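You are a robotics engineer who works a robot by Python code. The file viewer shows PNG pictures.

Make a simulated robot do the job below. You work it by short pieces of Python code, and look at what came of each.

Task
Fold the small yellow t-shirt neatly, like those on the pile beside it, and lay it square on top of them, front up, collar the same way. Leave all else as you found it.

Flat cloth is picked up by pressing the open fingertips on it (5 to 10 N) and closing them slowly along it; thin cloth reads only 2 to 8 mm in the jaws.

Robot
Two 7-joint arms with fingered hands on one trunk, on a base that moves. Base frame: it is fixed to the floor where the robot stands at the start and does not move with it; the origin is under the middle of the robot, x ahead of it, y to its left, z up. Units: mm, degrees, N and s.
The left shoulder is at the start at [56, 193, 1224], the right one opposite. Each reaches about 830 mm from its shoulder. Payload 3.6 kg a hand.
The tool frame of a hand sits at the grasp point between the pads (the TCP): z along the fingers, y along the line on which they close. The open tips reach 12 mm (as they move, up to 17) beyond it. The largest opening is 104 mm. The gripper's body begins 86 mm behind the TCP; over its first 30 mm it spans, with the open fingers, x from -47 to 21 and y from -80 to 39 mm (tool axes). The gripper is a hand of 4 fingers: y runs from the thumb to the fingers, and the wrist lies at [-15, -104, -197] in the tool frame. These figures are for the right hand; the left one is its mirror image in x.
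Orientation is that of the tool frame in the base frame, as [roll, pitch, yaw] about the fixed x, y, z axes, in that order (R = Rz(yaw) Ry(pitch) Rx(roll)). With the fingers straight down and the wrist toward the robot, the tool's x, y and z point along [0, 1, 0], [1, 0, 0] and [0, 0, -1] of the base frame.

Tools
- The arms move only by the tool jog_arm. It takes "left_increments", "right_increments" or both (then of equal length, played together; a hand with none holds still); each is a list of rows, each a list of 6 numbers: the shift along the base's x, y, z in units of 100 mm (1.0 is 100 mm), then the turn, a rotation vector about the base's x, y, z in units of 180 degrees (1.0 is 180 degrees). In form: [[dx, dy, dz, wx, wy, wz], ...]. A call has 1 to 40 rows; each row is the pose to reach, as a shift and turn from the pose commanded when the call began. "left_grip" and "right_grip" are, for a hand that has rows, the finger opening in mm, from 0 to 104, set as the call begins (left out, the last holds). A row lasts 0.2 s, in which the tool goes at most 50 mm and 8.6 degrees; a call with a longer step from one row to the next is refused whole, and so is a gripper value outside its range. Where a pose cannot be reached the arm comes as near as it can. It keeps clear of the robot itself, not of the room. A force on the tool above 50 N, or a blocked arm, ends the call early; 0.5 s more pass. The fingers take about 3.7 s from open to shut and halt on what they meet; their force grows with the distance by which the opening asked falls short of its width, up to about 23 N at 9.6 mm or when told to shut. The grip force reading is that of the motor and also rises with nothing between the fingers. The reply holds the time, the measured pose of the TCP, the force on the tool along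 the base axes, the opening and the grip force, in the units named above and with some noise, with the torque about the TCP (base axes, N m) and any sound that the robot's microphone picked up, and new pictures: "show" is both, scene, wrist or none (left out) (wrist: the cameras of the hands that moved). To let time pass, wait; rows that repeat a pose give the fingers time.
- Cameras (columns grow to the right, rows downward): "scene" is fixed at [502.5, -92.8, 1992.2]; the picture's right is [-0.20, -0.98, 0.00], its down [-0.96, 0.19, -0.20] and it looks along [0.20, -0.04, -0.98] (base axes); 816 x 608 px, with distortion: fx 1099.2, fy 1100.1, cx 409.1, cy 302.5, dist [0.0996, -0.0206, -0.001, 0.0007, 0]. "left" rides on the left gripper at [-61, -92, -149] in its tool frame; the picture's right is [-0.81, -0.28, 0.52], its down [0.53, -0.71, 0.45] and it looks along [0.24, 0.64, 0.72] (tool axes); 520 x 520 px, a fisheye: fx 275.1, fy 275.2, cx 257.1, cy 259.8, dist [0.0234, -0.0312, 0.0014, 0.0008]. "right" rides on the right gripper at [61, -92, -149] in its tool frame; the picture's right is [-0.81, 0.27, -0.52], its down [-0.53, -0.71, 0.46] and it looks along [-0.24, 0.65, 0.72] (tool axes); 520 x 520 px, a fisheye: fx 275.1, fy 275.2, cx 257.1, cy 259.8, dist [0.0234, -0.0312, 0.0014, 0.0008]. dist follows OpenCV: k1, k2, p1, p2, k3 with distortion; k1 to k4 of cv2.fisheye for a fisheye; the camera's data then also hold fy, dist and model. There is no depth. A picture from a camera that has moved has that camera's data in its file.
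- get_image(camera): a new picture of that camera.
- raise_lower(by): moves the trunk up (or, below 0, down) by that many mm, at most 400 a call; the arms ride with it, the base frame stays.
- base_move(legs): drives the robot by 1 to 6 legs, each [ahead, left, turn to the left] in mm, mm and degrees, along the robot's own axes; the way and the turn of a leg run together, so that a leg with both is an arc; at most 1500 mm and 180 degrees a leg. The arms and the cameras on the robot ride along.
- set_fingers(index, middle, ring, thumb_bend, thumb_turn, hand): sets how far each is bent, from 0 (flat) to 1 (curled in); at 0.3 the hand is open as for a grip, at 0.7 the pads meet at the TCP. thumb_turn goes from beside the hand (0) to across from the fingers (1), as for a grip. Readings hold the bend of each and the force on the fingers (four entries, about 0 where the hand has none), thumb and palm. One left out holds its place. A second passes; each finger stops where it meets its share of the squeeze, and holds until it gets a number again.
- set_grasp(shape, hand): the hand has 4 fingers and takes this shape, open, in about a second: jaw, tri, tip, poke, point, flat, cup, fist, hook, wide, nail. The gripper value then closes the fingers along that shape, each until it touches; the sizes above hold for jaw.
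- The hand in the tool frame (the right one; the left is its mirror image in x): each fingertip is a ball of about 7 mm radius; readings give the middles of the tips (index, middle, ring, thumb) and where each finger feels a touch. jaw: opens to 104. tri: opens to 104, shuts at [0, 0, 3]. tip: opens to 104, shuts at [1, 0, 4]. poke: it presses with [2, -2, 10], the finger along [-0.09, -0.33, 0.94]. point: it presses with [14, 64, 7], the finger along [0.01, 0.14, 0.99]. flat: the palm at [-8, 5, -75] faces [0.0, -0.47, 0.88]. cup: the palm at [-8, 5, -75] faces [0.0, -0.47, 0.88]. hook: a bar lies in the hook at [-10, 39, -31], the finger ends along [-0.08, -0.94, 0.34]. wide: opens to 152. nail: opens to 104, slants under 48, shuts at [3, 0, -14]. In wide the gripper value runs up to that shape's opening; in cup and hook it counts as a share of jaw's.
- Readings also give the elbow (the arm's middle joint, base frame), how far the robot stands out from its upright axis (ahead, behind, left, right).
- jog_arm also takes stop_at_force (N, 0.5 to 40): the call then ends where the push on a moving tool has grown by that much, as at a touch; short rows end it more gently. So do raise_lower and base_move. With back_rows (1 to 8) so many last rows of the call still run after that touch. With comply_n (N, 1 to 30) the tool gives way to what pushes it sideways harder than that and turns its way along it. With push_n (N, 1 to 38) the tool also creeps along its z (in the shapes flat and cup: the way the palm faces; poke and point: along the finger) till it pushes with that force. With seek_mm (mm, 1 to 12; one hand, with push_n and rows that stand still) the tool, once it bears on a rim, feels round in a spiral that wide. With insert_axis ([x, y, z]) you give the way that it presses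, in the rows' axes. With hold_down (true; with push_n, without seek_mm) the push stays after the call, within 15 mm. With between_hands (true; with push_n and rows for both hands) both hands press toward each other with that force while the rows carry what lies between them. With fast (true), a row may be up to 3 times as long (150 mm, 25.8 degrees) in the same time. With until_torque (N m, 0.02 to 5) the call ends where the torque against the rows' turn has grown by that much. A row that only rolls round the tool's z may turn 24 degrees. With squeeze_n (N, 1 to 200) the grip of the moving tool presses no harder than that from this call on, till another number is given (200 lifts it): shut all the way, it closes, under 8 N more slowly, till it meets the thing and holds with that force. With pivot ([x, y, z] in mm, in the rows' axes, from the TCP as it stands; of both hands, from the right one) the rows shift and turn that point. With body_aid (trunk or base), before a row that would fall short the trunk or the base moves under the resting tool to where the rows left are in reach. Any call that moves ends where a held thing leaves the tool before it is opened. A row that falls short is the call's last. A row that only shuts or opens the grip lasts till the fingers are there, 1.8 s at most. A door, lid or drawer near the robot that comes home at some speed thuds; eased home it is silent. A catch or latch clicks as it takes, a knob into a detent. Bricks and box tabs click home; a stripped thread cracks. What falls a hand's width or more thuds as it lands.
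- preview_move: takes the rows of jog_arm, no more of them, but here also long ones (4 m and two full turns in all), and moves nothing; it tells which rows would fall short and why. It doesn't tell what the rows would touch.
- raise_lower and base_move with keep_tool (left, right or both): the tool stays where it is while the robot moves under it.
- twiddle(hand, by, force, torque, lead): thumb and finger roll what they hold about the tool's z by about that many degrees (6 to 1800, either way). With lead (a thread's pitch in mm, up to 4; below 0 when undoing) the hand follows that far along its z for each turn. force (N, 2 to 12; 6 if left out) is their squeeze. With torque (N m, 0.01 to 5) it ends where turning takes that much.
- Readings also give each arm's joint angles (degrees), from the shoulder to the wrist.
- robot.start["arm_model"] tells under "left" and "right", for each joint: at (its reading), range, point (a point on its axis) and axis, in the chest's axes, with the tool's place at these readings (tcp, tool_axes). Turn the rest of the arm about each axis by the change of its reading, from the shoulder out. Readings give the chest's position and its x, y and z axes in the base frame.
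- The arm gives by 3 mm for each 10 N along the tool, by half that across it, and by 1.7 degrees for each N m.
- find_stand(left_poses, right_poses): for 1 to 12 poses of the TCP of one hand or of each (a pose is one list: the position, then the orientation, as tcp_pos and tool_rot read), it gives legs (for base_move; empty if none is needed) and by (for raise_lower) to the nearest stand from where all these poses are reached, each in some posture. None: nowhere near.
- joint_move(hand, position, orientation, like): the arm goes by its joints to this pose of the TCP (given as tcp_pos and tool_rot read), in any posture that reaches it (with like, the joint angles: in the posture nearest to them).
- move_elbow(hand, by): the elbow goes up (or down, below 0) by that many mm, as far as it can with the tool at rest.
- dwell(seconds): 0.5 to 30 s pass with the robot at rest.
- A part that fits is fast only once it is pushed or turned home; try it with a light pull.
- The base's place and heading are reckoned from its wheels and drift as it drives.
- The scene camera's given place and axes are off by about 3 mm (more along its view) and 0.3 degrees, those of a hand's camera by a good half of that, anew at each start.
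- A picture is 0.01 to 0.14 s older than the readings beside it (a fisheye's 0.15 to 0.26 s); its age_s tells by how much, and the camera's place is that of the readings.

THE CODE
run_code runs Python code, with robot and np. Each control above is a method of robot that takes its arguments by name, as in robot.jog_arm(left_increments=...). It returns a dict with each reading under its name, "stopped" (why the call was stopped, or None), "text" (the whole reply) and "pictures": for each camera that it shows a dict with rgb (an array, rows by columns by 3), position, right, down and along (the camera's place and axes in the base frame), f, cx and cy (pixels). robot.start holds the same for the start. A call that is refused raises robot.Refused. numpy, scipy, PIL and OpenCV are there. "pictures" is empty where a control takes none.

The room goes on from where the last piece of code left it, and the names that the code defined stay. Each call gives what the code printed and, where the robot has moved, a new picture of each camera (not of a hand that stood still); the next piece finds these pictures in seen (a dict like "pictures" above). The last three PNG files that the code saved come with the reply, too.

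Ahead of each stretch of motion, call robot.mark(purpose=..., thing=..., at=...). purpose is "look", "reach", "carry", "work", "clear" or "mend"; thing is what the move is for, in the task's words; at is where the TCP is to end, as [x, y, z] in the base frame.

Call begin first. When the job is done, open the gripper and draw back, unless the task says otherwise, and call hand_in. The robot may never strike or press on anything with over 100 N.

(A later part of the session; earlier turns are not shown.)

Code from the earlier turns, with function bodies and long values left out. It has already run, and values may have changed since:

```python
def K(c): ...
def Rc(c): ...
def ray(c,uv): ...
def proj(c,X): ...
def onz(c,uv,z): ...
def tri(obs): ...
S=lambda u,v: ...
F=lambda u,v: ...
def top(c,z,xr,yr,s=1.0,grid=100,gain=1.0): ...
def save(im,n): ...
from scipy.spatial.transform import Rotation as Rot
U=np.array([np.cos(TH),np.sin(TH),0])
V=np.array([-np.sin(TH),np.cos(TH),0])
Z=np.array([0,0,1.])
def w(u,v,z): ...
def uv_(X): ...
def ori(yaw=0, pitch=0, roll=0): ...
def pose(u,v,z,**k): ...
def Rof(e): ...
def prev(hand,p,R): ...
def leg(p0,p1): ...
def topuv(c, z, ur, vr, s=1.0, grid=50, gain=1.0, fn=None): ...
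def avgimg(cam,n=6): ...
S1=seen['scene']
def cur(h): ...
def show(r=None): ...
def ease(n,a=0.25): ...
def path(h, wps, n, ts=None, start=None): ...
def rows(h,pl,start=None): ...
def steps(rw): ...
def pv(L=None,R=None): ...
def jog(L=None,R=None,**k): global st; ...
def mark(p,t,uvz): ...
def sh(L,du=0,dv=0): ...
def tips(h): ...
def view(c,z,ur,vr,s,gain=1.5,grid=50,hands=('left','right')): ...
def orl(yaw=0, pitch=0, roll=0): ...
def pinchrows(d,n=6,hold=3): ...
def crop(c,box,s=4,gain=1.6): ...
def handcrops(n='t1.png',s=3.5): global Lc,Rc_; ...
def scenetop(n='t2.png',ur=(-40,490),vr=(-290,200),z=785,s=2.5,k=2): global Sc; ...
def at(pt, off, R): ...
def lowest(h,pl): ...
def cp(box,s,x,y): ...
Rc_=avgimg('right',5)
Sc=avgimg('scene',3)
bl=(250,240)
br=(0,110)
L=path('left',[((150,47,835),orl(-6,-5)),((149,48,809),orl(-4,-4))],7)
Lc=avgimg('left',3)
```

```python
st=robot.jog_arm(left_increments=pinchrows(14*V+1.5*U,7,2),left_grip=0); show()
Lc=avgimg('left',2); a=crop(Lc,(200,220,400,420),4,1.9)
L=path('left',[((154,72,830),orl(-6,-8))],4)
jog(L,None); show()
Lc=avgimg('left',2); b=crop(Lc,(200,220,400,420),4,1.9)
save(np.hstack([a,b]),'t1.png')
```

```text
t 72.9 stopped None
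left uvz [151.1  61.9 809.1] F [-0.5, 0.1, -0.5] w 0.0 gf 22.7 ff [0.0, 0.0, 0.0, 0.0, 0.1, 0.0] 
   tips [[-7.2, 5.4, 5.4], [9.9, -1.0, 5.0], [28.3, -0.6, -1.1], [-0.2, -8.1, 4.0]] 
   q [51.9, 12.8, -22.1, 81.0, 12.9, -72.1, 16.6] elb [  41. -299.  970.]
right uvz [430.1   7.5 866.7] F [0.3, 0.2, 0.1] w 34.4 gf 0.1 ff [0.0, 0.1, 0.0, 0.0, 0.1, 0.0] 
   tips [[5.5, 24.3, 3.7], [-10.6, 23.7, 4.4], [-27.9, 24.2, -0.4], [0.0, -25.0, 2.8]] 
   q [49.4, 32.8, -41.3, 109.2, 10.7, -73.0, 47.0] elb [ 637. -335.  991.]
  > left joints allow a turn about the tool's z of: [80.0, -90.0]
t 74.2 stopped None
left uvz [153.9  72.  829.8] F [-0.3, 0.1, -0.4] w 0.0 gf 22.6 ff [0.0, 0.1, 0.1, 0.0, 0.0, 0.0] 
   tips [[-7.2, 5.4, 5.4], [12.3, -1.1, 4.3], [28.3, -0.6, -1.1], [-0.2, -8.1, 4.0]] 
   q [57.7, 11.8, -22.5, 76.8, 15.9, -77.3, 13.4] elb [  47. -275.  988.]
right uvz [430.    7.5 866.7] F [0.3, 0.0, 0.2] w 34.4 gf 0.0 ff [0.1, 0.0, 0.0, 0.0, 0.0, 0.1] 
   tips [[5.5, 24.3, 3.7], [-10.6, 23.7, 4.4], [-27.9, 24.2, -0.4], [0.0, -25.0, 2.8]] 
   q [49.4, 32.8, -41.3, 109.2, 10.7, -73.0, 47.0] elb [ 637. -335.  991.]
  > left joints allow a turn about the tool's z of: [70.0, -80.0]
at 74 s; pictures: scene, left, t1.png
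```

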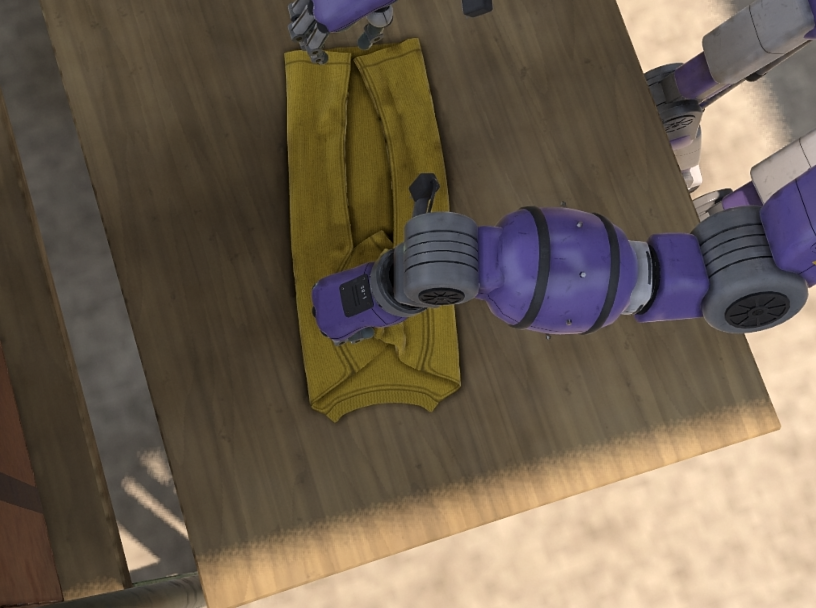

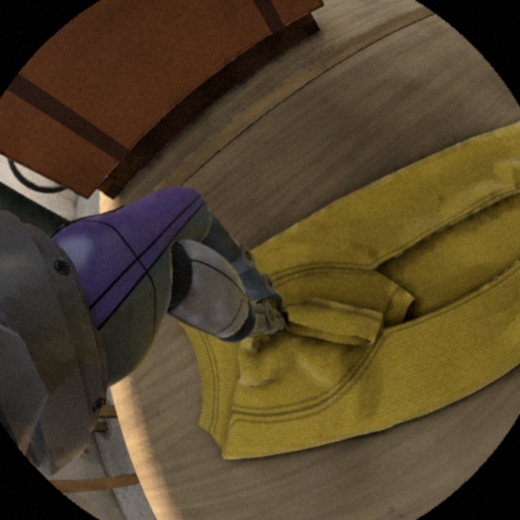

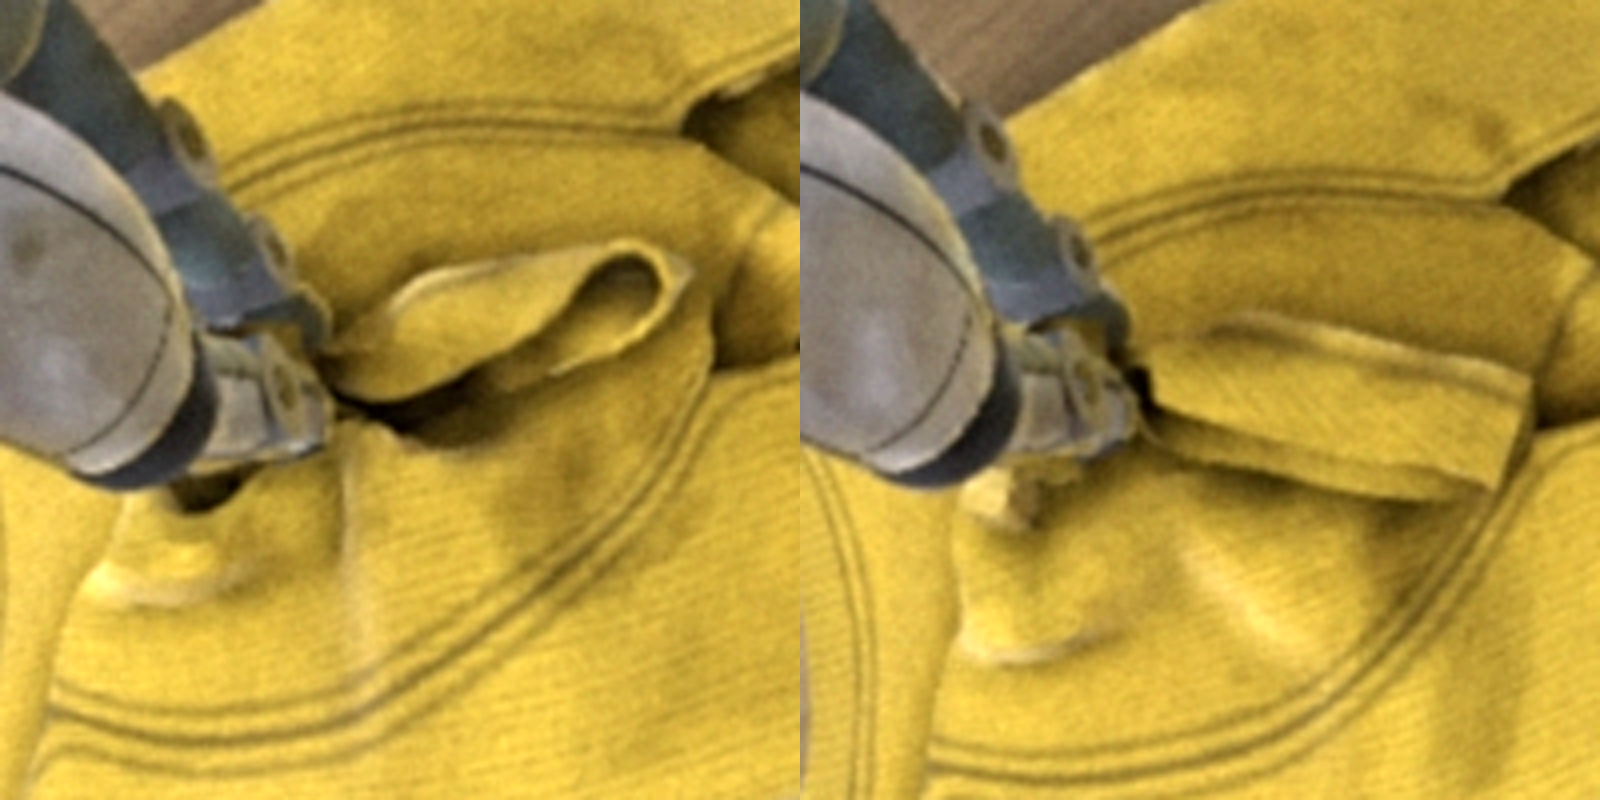

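```python
L=path('left',[((157,84,828),orl(-12,-20)),((160,92,820),orl(-18,-34))],7)
t=robot.preview_move(left_increments=rows('left',L))['text']; print(t[:200])
jog(L,None); show()
Lc=avgimg('left',3); Rc_=avgimg('right',3); Sc=avgimg('scene',2)
save(np.hstack([crop(Lc,(200,220,400,420),4,1.9),crop(Rc_,(0,100,130,260),5,2.2)]),'t1.png')
save(np.hstack([view(Lc,802,(60,260),(-30,150),4,gain=1.9,grid=20,hands=('left',)),view(Sc,802,(60,260),(-30,150),4,gain=1.6,grid=20,hands=())]),'t2.png')
```

```text
left hand would fall short: row 7 (row 7: the arm is stretched; short by 5.0 mm and 4.0 degrees; the last pose is in reach with the trunk moved by -50.0 mm; with body_aid the robot looks for a place f
t 76.9 stopped None
left uvz [158.9  88.2 823.1] F [-0.1, 0.1, -0.3] w 0.0 gf 22.7 ff [0.1, 0.0, 0.1, 0.0, 0.0, 0.0] 
   tips [[-7.1, 3.7, 4.7], [12.3, -1.1, 4.3], [28.3, -0.6, -1.1], [-0.2, -8.1, 4.0]] 
   q [90.1, -1.2, -30.5, 12.8, 28.9, -71.8, -8.1] elb [ 122. -176. 1128.]
right uvz [430.2   7.6 866.1] F [0.0, -0.1, 0.0] w 34.4 gf 0.1 ff [0.0, 0.0, 0.0, 0.1, 0.1, 0.0] 
   tips [[5.5, 24.3, 3.7], [-10.6, 23.7, 4.4], [-27.9, 24.2, -0.4], [0.0, -25.0, 2.8]] 
   q [49.3, 32.8, -41.3, 109.1, 10.7, -72.9, 47.0] elb [ 637. -336.  991.]
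  > left hand out of reach, approached as far as the arm can: row 7 (row 7: the arm is stretched; short by 5.0 mm and 4.0 degrees)
  > left joints allow a turn about the tool's z of: [0.0, -30.0]
at 77 s; pictures: scene, left, t1.png, t2.png
```

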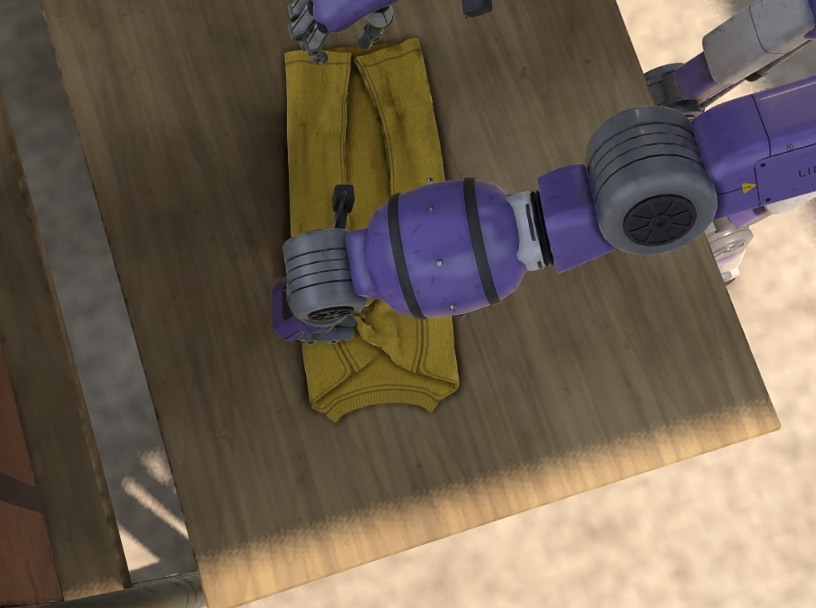

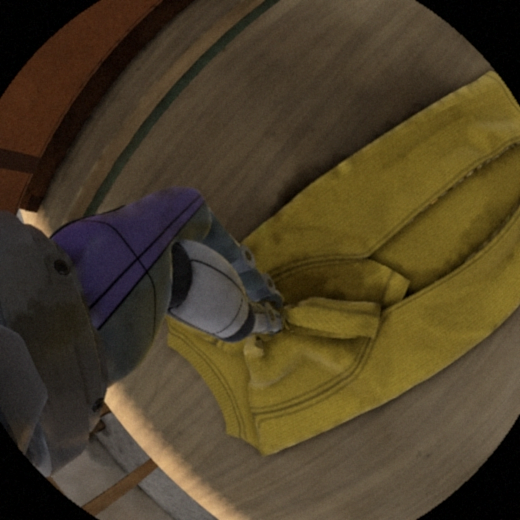

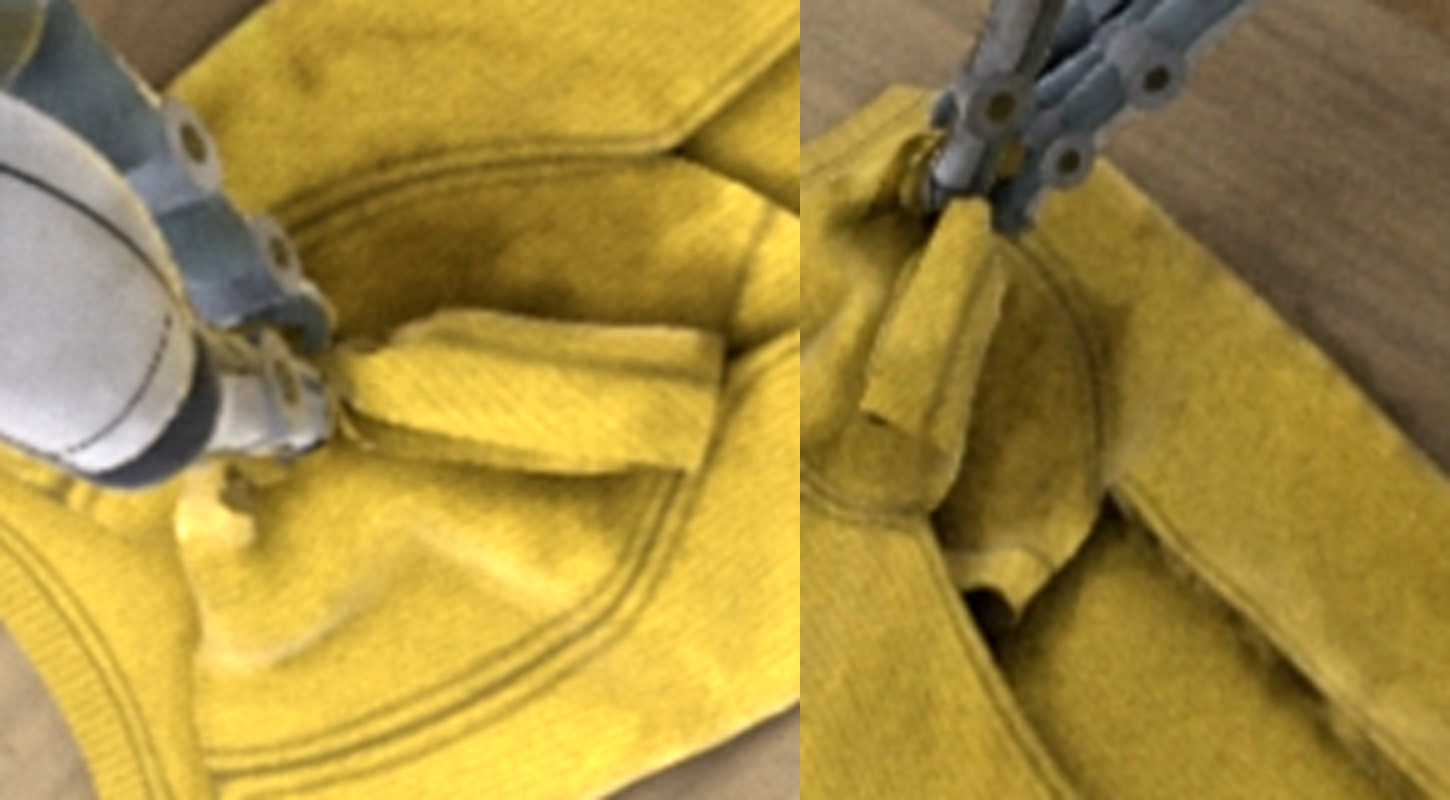

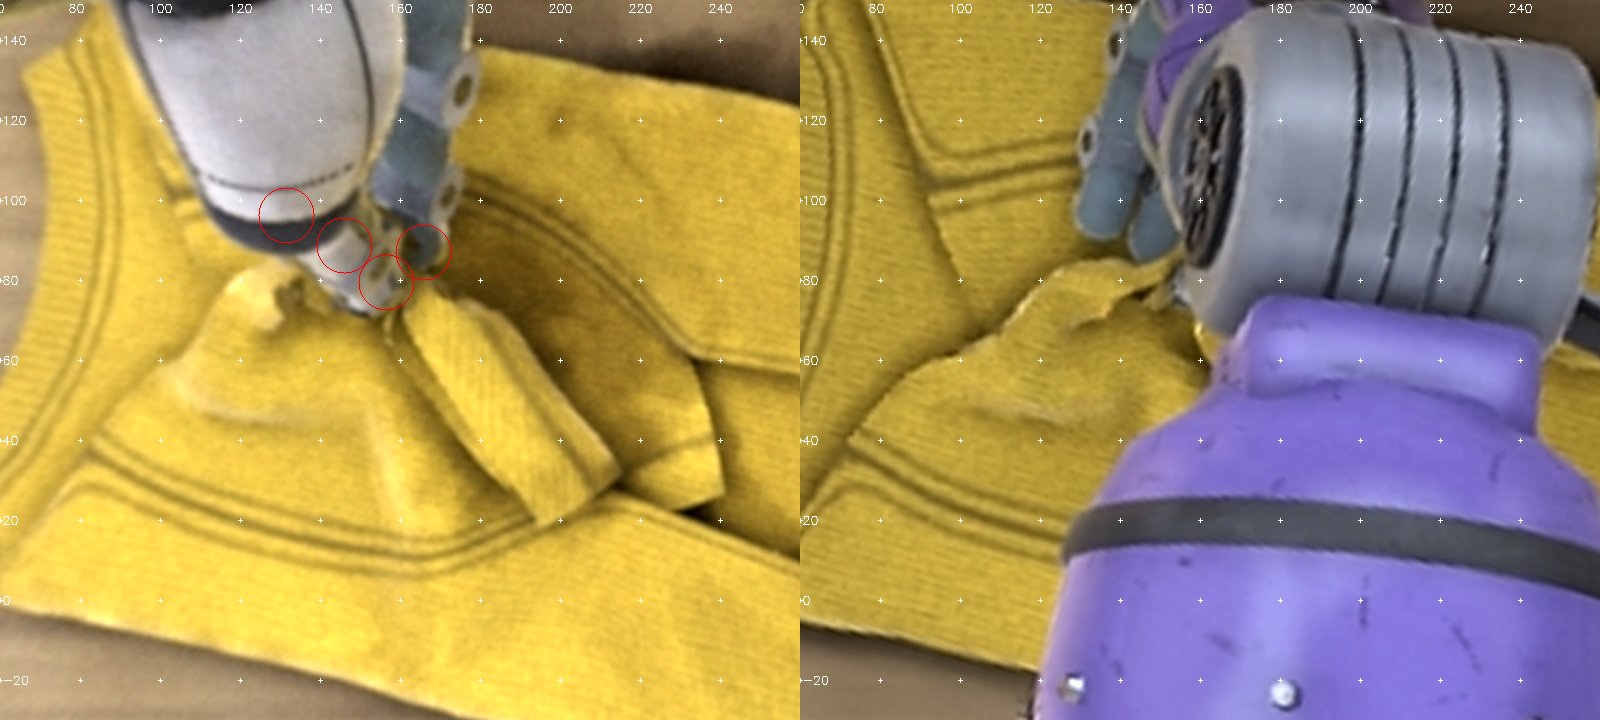

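```python
L=path('left',[((159,87,821),orl(-18,-24))],6)
jog(L,None,left_grip=36); show()
Lc=avgimg('left',3); Rc_=avgimg('right',3); Sc=avgimg('scene',2)
save(np.hstack([crop(Lc,(200,220,400,420),4,1.9),crop(Rc_,(0,100,130,260),5,2.2)]),'t1.png')
save(np.hstack([view(Lc,802,(60,260),(-30,150),4,gain=1.9,grid=20,hands=('left',)),view(Sc,802,(60,260),(-30,150),4,gain=1.6,grid=20,hands=())]),'t2.png')
print(tips('left').round(1))
```

```text
t 78.5 stopped None
left uvz [158.   86.3 820.9] F [-0.2, 0.1, -0.3] w 36.5 gf 0.1 ff [0.0, 0.0, 0.0, 0.1, 0.0, 0.1] 
   tips [[-6.3, 24.8, 3.7], [11.3, 25.3, 3.7], [27.0, 26.3, -0.4], [-0.3, -26.0, 2.8]] 
   q [77.1, 6.8, -30.6, 42.4, 28.7, -78.3, -3.3] elb [  78. -205. 1063.]
right uvz [430.2   7.5 866.3] F [0.0, 0.3, 0.1] w 34.4 gf 0.0 ff [0.0, 0.0, 0.1, 0.1, 0.1, 0.1] 
   tips [[5.5, 24.3, 3.7], [-10.6, 23.7, 4.4], [-27.9, 24.2, -0.4], [0.0, -25.0, 2.8]] 
   q [49.4, 32.8, -41.3, 109.2, 10.7, -72.9, 47.0] elb [ 638. -335.  991.]
  > left joints allow a turn about the tool's z of: [20.0, -50.0]
[[170.6 104.4 807.4]
 [154.1 110.4 807.3]
 [140.  117.8 810.7]
 [150.5  62.6 829. ]]
at 79 s; pictures: scene, left, t1.png, t2.png
```

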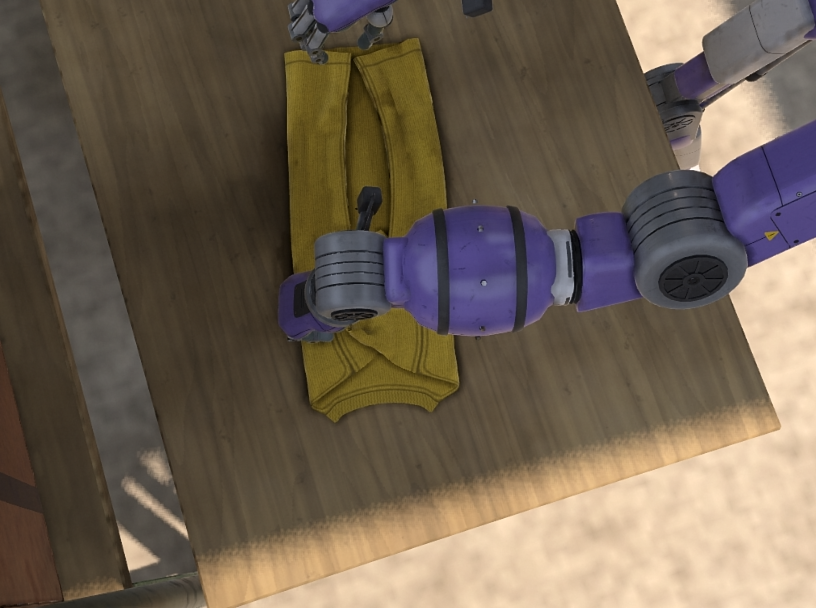

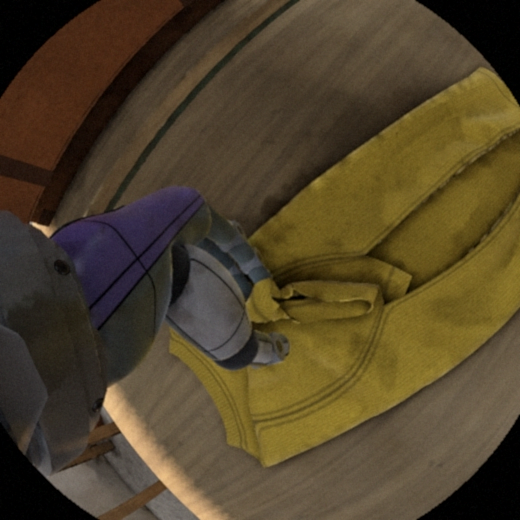

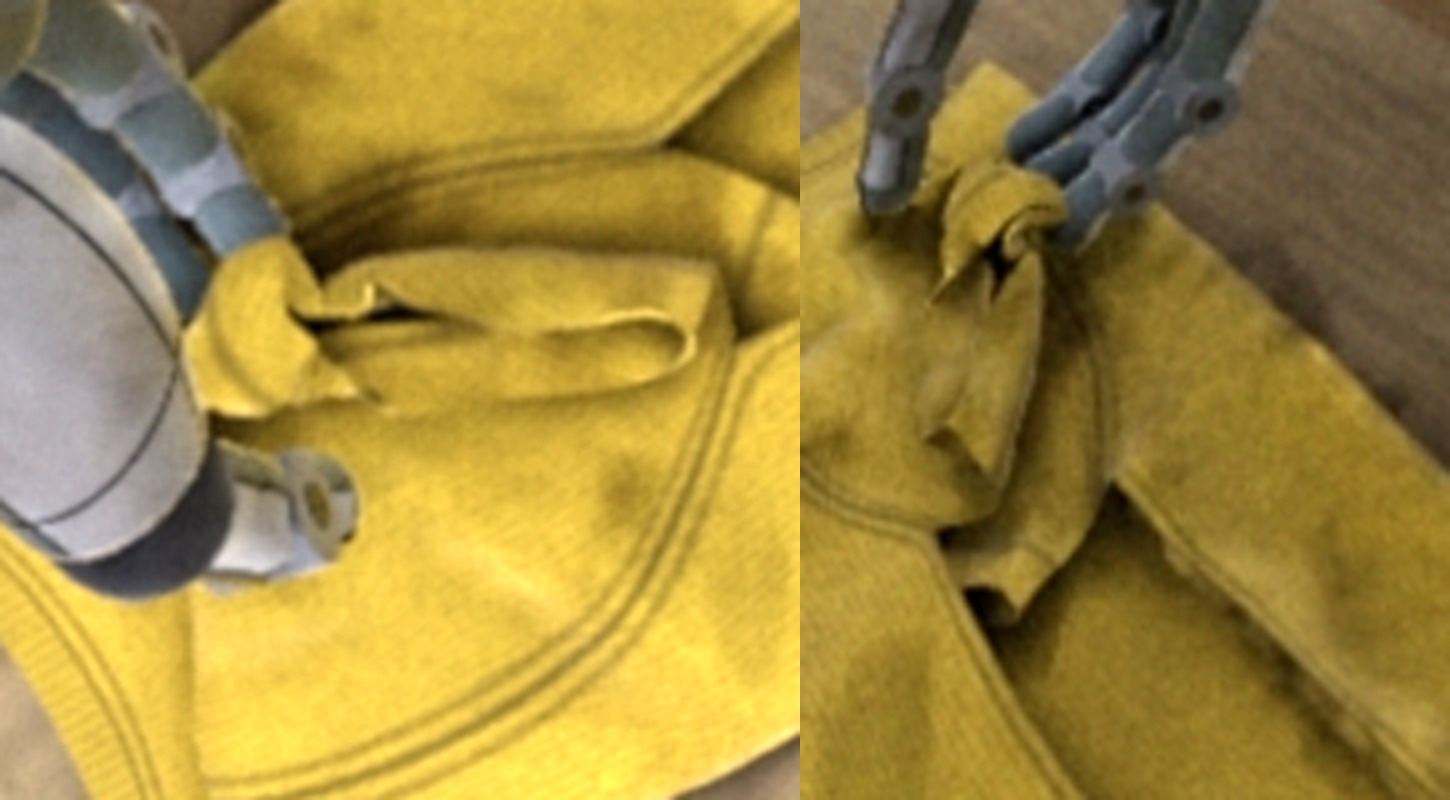

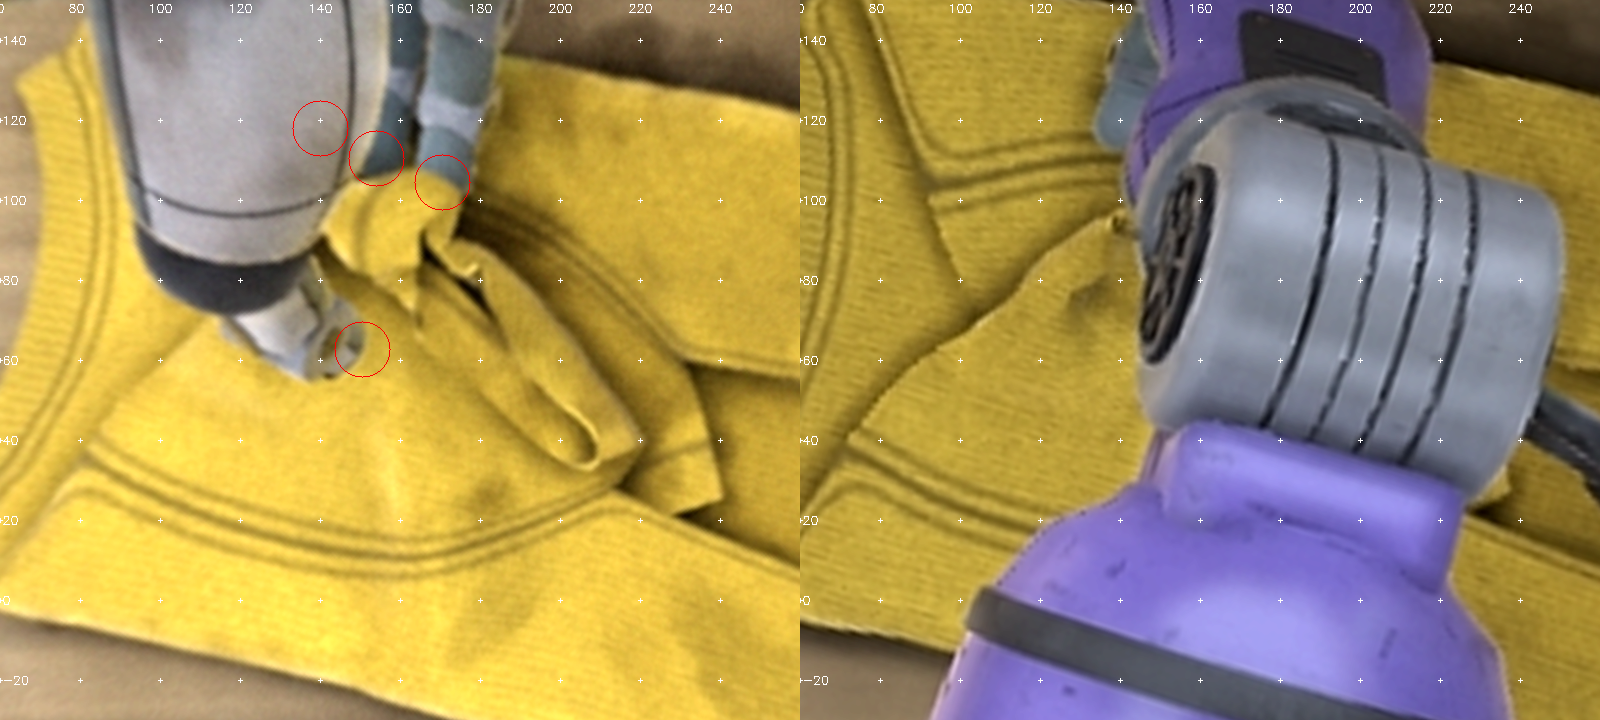

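```python
T2=[0,-31,3]
L=path('left',[at((150,60,816),T2,orl(-24,-6)),at((153,62,805),T2,orl(-28,12)),at((168,86,803.5),T2,orl(-30,16)),at((186,116,803),T2,orl(-30,18)),at((192,124,818),T2,orl(-30,18)),at((196,122,855),T2,orl(-25,16))],20,ts=[0,.16,.34,.52,.72,.84,1])
print(steps(rows('left',L)))
t=robot.preview_move(left_increments=rows('left',L))['text']; print(t[:200]); assert t.startswith('every')
jog(L,None,left_grip=46); show()
Lc=avgimg('left',3); Rc_=avgimg('right',3); Sc=avgimg('scene',2)
save(np.hstack([crop(Lc,(200,270,400,470),4,1.9),crop(Rc_,(0,100,130,260),5,2.2)]),'t1.png')
save(np.hstack([view(Lc,798,(60,260),(-30,150),4,gain=1.9,grid=20,hands=('left',)),view(Sc,798,(60,260),(-30,150),4,gain=1.6,grid=20,hands=())]),'t2.png')
```

```text
(np.float64(11.8), np.float64(6.5))
every row is in reach
left fingertips at the last pose, as now bent (base frame): [[806.0, 13.0, 870.0], [790.0, 18.0, 870.0], [775.0, 23.0, 874.0], [785.0, -32.0, 857.0]]
t 83.0 stopped None
left uvz [209.3 149.  867.3] F [-0.3, 0.4, -0.5] w 46.0 gf 0.0 ff [0.1, 0.1, 0.1, 0.0, 0.0, 0.1] 
   tips [[-5.8, 30.8, 4.4], [10.9, 30.0, 4.2], [26.7, 30.6, -0.4], [-0.2, -30.8, 2.8]] 
   q [61.7, 13.2, -27.3, 69.3, 32.0, -47.3, -5.9] elb [  41. -260. 1002.]
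right uvz [430.3   7.6 866.4] F [0.4, 0.1, -0.1] w 34.4 gf 0.0 ff [0.0, 0.0, 0.1, 0.0, 0.0, 0.0] 
   tips [[5.5, 24.3, 3.7], [-10.6, 23.7, 4.4], [-27.9, 24.2, -0.4], [0.0, -25.0, 2.8]] 
   q [49.4, 32.8, -41.3, 109.2, 10.7, -73.0, 47.0] elb [ 638. -335.  990.]
  > left joints allow a turn about the tool's z of: [50.0, -110.0]
at 83 s; pictures: scene, left, t1.png, t2.png
```

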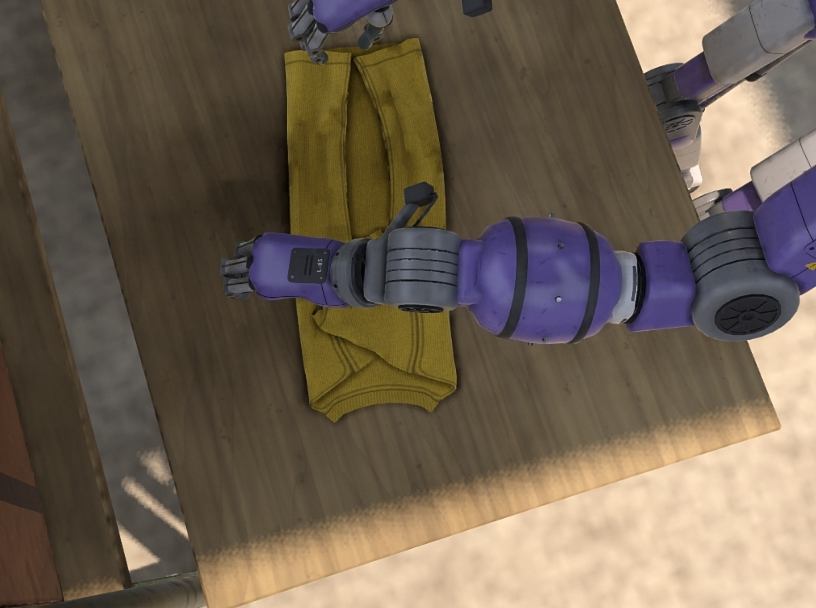

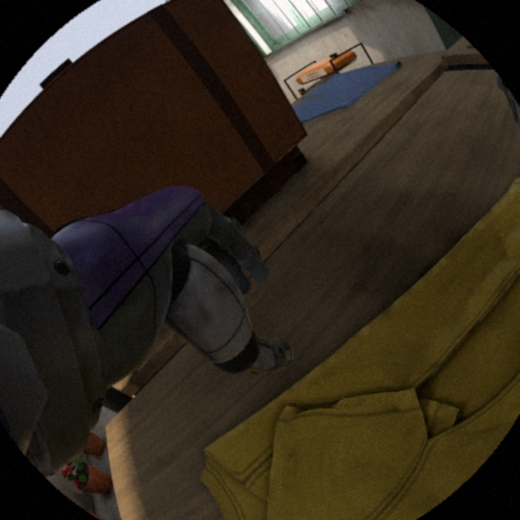

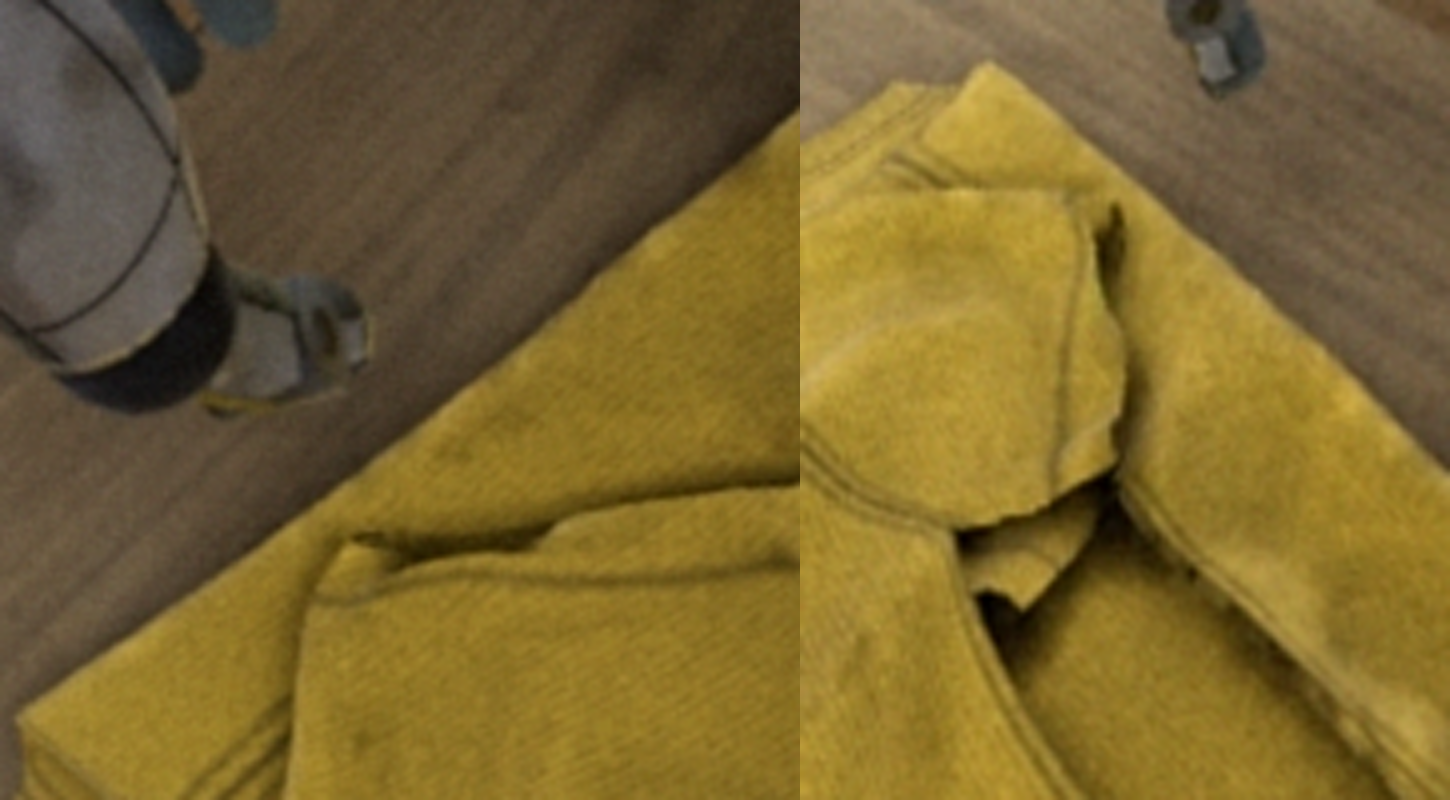

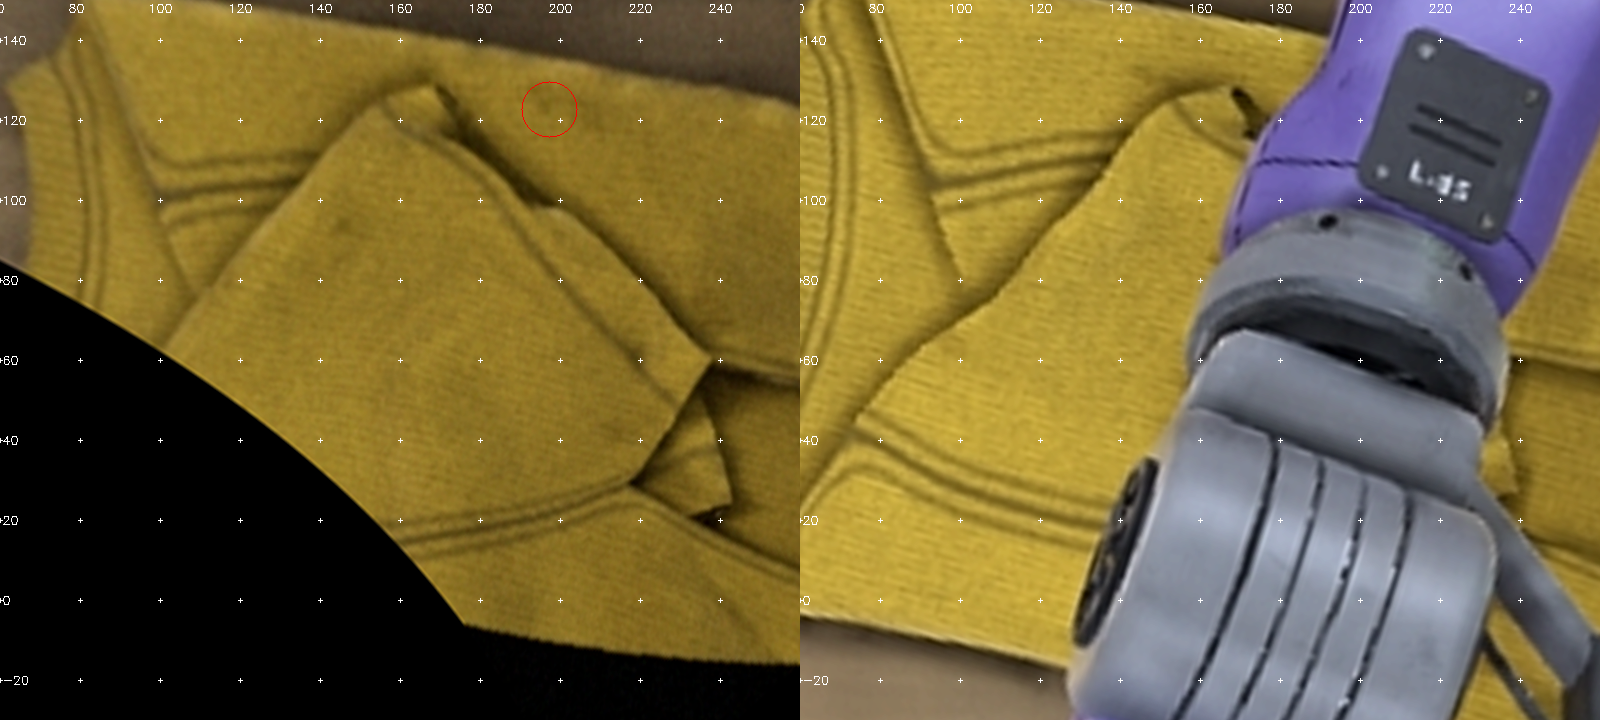

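```python
Sc=avgimg('scene',3); save(topuv(Sc,788,(0,500),(-120,200),2.8,gain=1.5),'t3.png')
AS=-11.8; OS=np.array([38.5,82.5])
def s2(s,t,z):
    a=np.radians(AS); return (OS[0]+s*np.cos(a)-t*np.sin(a),OS[1]+s*np.sin(a)+t*np.cos(a),z)
Y0=90+AS   # hand yaw that faces the collar from the hem
def half(sp=18,pe=22,T=60):
    key=[(36,797,0),(50,797,0),(110,905,5),(221,945,10),(335,905,pe*.8),(391,822,pe),(400,812,-14),(450,812,-14),(412,800,0),(400,800,0)]
    return [(s2(s,-T,z),orl(Y0-sp,p)) for s,z,p in key],[(s2(s,T,z),orl(Y0+sp,p)) for s,z,p in key]
def P6(L): return [[float(x) for x in np.r_[w(*p),R.as_euler('xyz',degrees=True)]] for p,R in L]
A,B=half()
print(robot.find_stand(left_poses=P6(A),right_poses=P6(B))['text'])
def base_now():
    x,y,h=st['robot x, y, heading']; p=uv_([x,y,0]); return p[0],p[1],h-6.2
print(base_now())
def via(L,stand,now=None):
    # the poses L as they would lie for the robot if it stood at stand=(u,v,heading from +u)
    u0,v0,h0=now or base_now(); d=np.radians(h0-stand[2]); c,s=np.cos(d),np.sin(d); out=[]
    for p,R in L:
        x,y=p[0]-stand[0],p[1]-stand[1]
        out.append(((u0+c*x-s*y,v0+s*x+c*y,p[2]),Rot.from_rotvec(Z*d)*R))
    return out
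import re
def short(t): return re.sub(r'; with body_aid[^)]*','',t)
for stand in [(400,-460,120),(450,-460,120),(500,-460,120),(450,-460,135),(500,-460,135),(550,-470,135),(450,-450,105)]:
    print(stand,short(pv(via(A,stand),via(B,stand)))[:520])
```

```text
legs: None
by: None
(np.float64(290.73061394082845), np.float64(-531.2057606216155), 89.7)
(400, -460, 120) left hand would fall short: row 5, 6, 7, 8, 9, 10 (row 5: joint 2, 6 at its end (1 is at the shoulder); short by 15.0 mm and 1.0 degrees; no clear posture reaches the last pose from here; it does with the base 0.0 mm ahead and -100.0 to the left and the trunk moved by -150.0; it does with the tool turned by [18.0, -24.0, 0.0] degrees about the base axes) | right hand would fall short: row 1, 2 (row 1: the arm is stretched; short by 21.0 mm and 7.0 degrees; another posture of the arm reaches the last pose)
(450, -460, 120) left hand would fall short: row 6 (row 6: the arm would meet the robot's body; short by 19.0 mm and 1.0 degrees; the last pose is in reach with the trunk moved by 50.0 mm) | right hand would fall short: row 1, 2, 3 (row 1: the arm is stretched; short by 45.0 mm and 13.0 degrees; another posture of the arm reaches the last pose)
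(500, -460, 120) right hand would fall short: row 1, 2, 3 (row 1: the arm is stretched; short by 74.0 mm and 18.0 degrees; another posture of the arm reaches the last pose)
(450, -460, 135) left hand would fall short: row 5, 6, 7, 8, 9, 10 (row 5: the arm would meet the robot's body; short by 25.0 mm and 2.0 degrees; no clear posture reaches the last pose from here; it does with the base 0.0 mm ahead and -100.0 to the left; it does with the tool turned by [11.0, -28.0, 0.0] degrees about the base axes) | right hand would fall short: row 1, 2 (row 1: the arm is stretched; short by 9.0 mm and 3.0 degrees; another posture of the arm reaches the last pose)
(500, -460, 135) left hand would fall short: row 6, 7, 8 (row 6: the arm would meet the robot's body; short by 22.0 mm and 1.0 degrees; no clear posture reaches the last pose from here; it does with the base 0.0 mm ahead and -100.0 to the left; it does with the tool turned by [27.0, -12.0, 0.0] degrees about the base axes) | right hand would fall short: row 1, 2, 3 (row 1: the arm is stretched; short by 30.0 mm and 8.0 degrees; another posture of the arm reaches the last pose)
(550, -470, 135) left hand would fall short: row 1 (row 1: the arm is stretched; short by 7.0 mm and 3.0 degrees; the last pose is in reach with the trunk moved by 50.0 mm) | right hand would fall short: row 1, 2, 3 (row 1: the arm is stretched; short by 60.0 mm and 13.0 degrees; another posture of the arm reaches the last pose)
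(450, -450, 105) right hand would fall short: row 1, 2, 3 (row 1: the arm is stretched; short by 96.0 mm and 21.0 degrees; another posture of the arm reaches the last pose)
at 83 s; pictures: scene, t3.png
```

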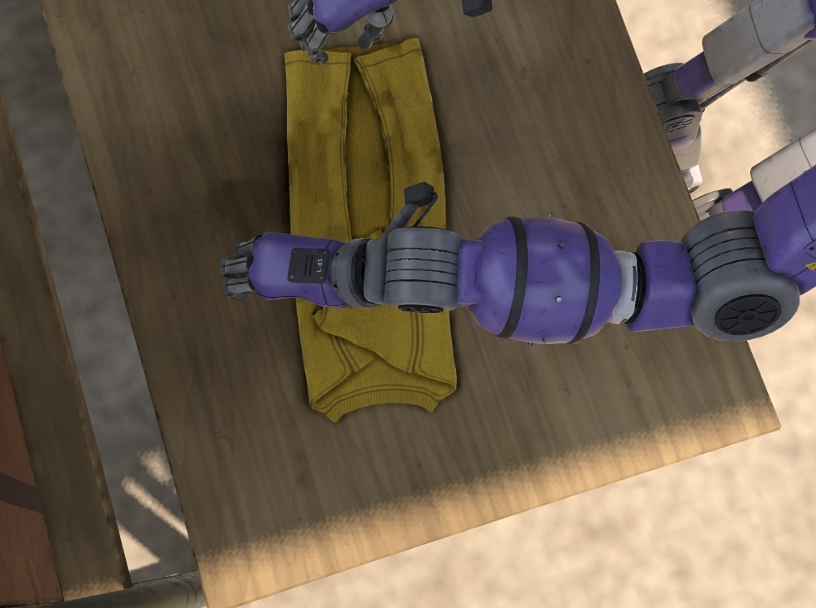

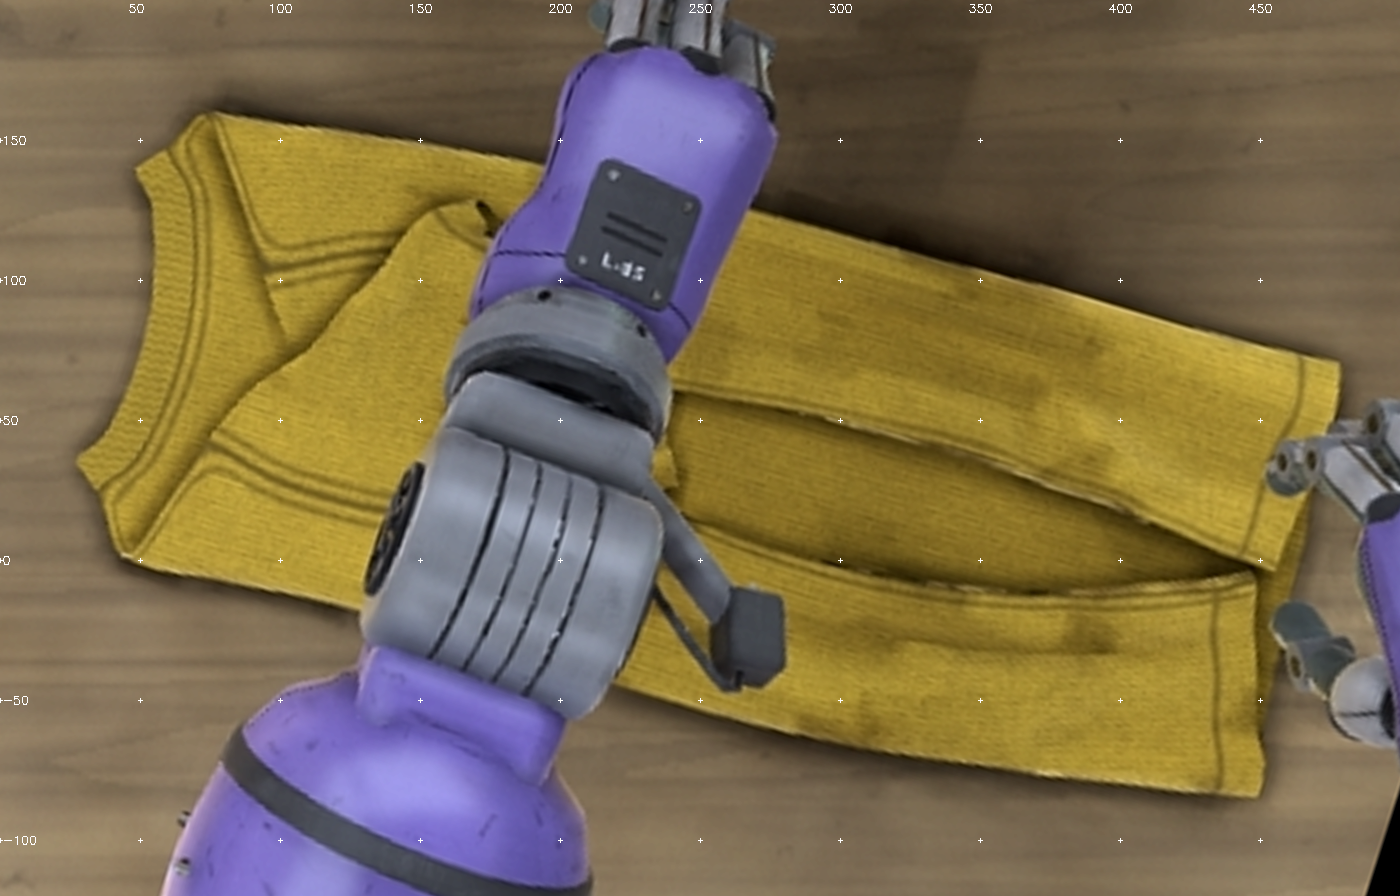

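```python
def onu(c,px,u):
    d=ray(c,px)[0]; t=(u-uv_(c['position'])[0])/(d@U); return uv_(c['position']+t*d).round()
for px in [(690,78),(715,58),(745,35),(780,12),(805,0)]: print(px,onu(Sc,px,391))
for px in [(690,60),(720,42),(750,22),(785,12)]: print('S1',px,onu(S1,px,390))
save(np.hstack([crop(Sc,(620,0,816,280),3,1.2),crop(S1,(620,0,816,280),3,1.2)]),'t1.png')
```

```text
(690, 78) [ 391. -471.  522.]
(715, 58) [ 391. -493.  573.]
(745, 35) [ 391. -519.  626.]
(780, 12) [ 391. -552.  669.]
(805, 0) [ 391. -580.  684.]
S1 (690, 60) [ 390. -450.  599.]
S1 (720, 42) [ 390. -483.  632.]
S1 (750, 22) [ 390. -511.  670.]
S1 (785, 12) [ 390. -559.  667.]
at 83 s; pictures: t1.png
```

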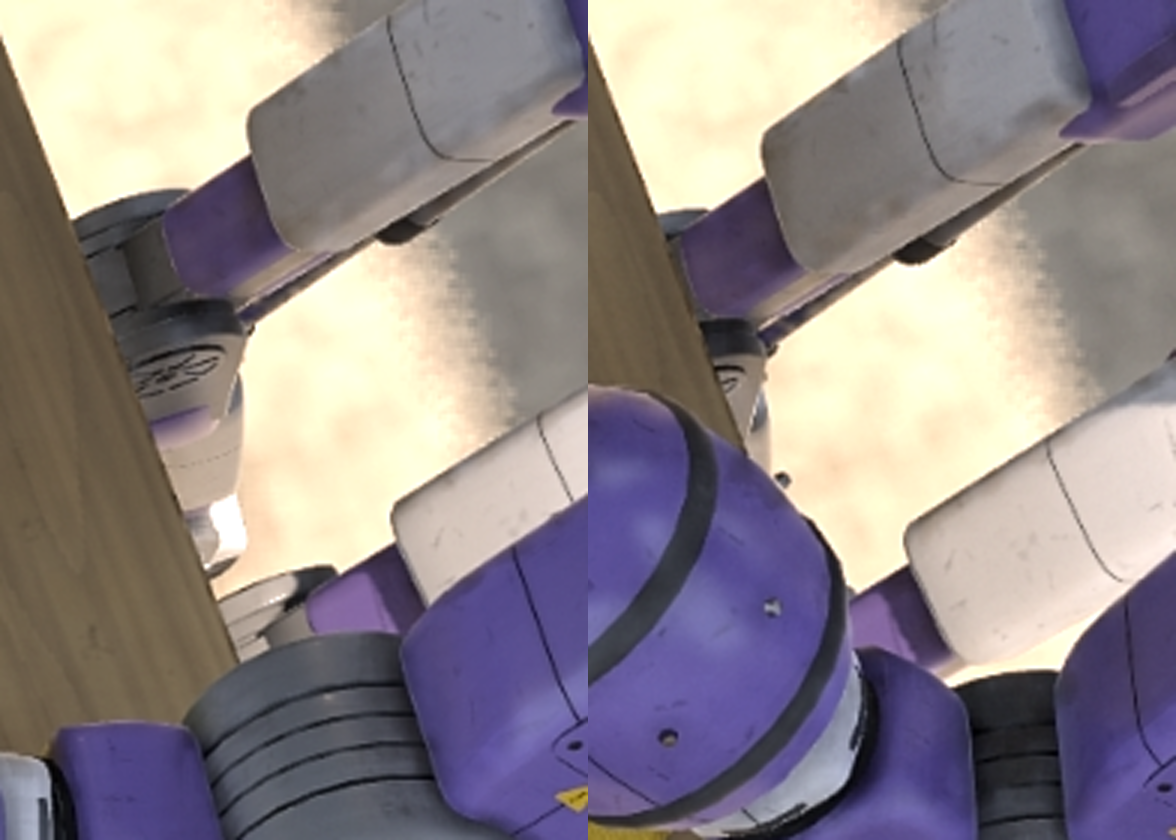

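```python
def half2(spl=22,spr=14,pe=22,T=60):
    k1=[(60,850,0),(36,797,0),(50,797,0),(85,880,3),(135,922,6)]
    k2=[(305,922,6),(355,885,pe*.8),(391,822,pe),(400,815,-14),(450,815,-14),(412,800,0),(400,800,0),(330,930,0),(250,1040,0)]
    f=lambda k:([(s2(s,-T,z),orl(Y0-spl,p)) for s,z,p in k],[(s2(s,T,z),orl(Y0+spr,p)) for s,z,p in k])
    return f(k1),f(k2)
(A1,B1),(A2,B2)=half2()
for stand in [(340,-470,125),(370,-465,130),(380,-480,135),(340,-490,130)]:
    stand2=(stand[0]+170*np.cos(np.radians(AS)),stand[1]+170*np.sin(np.radians(AS)),stand[2])
    print(stand,short(pv(via(A1,stand)+via(A2,stand2),via(B1,stand)+via(B2,stand2)))[:620])
```

```text
(340, -470, 125) every row is in reach
(370, -465, 130) every row is in reach
(380, -480, 135) left hand would fall short: row 8, 10, 11 (row 8: joint 2 at its end (1 is at the shoulder); short by 3.0 mm and 0.0 degrees; another posture of the arm reaches the last pose)
(340, -490, 130) left hand would fall short: row 8, 9, 10, 11, 12 (row 8: joint 2 at its end (1 is at the shoulder); short by 36.0 mm and 2.0 degrees; another posture of the arm reaches the last pose)
at 83 s; pictures: scene
```

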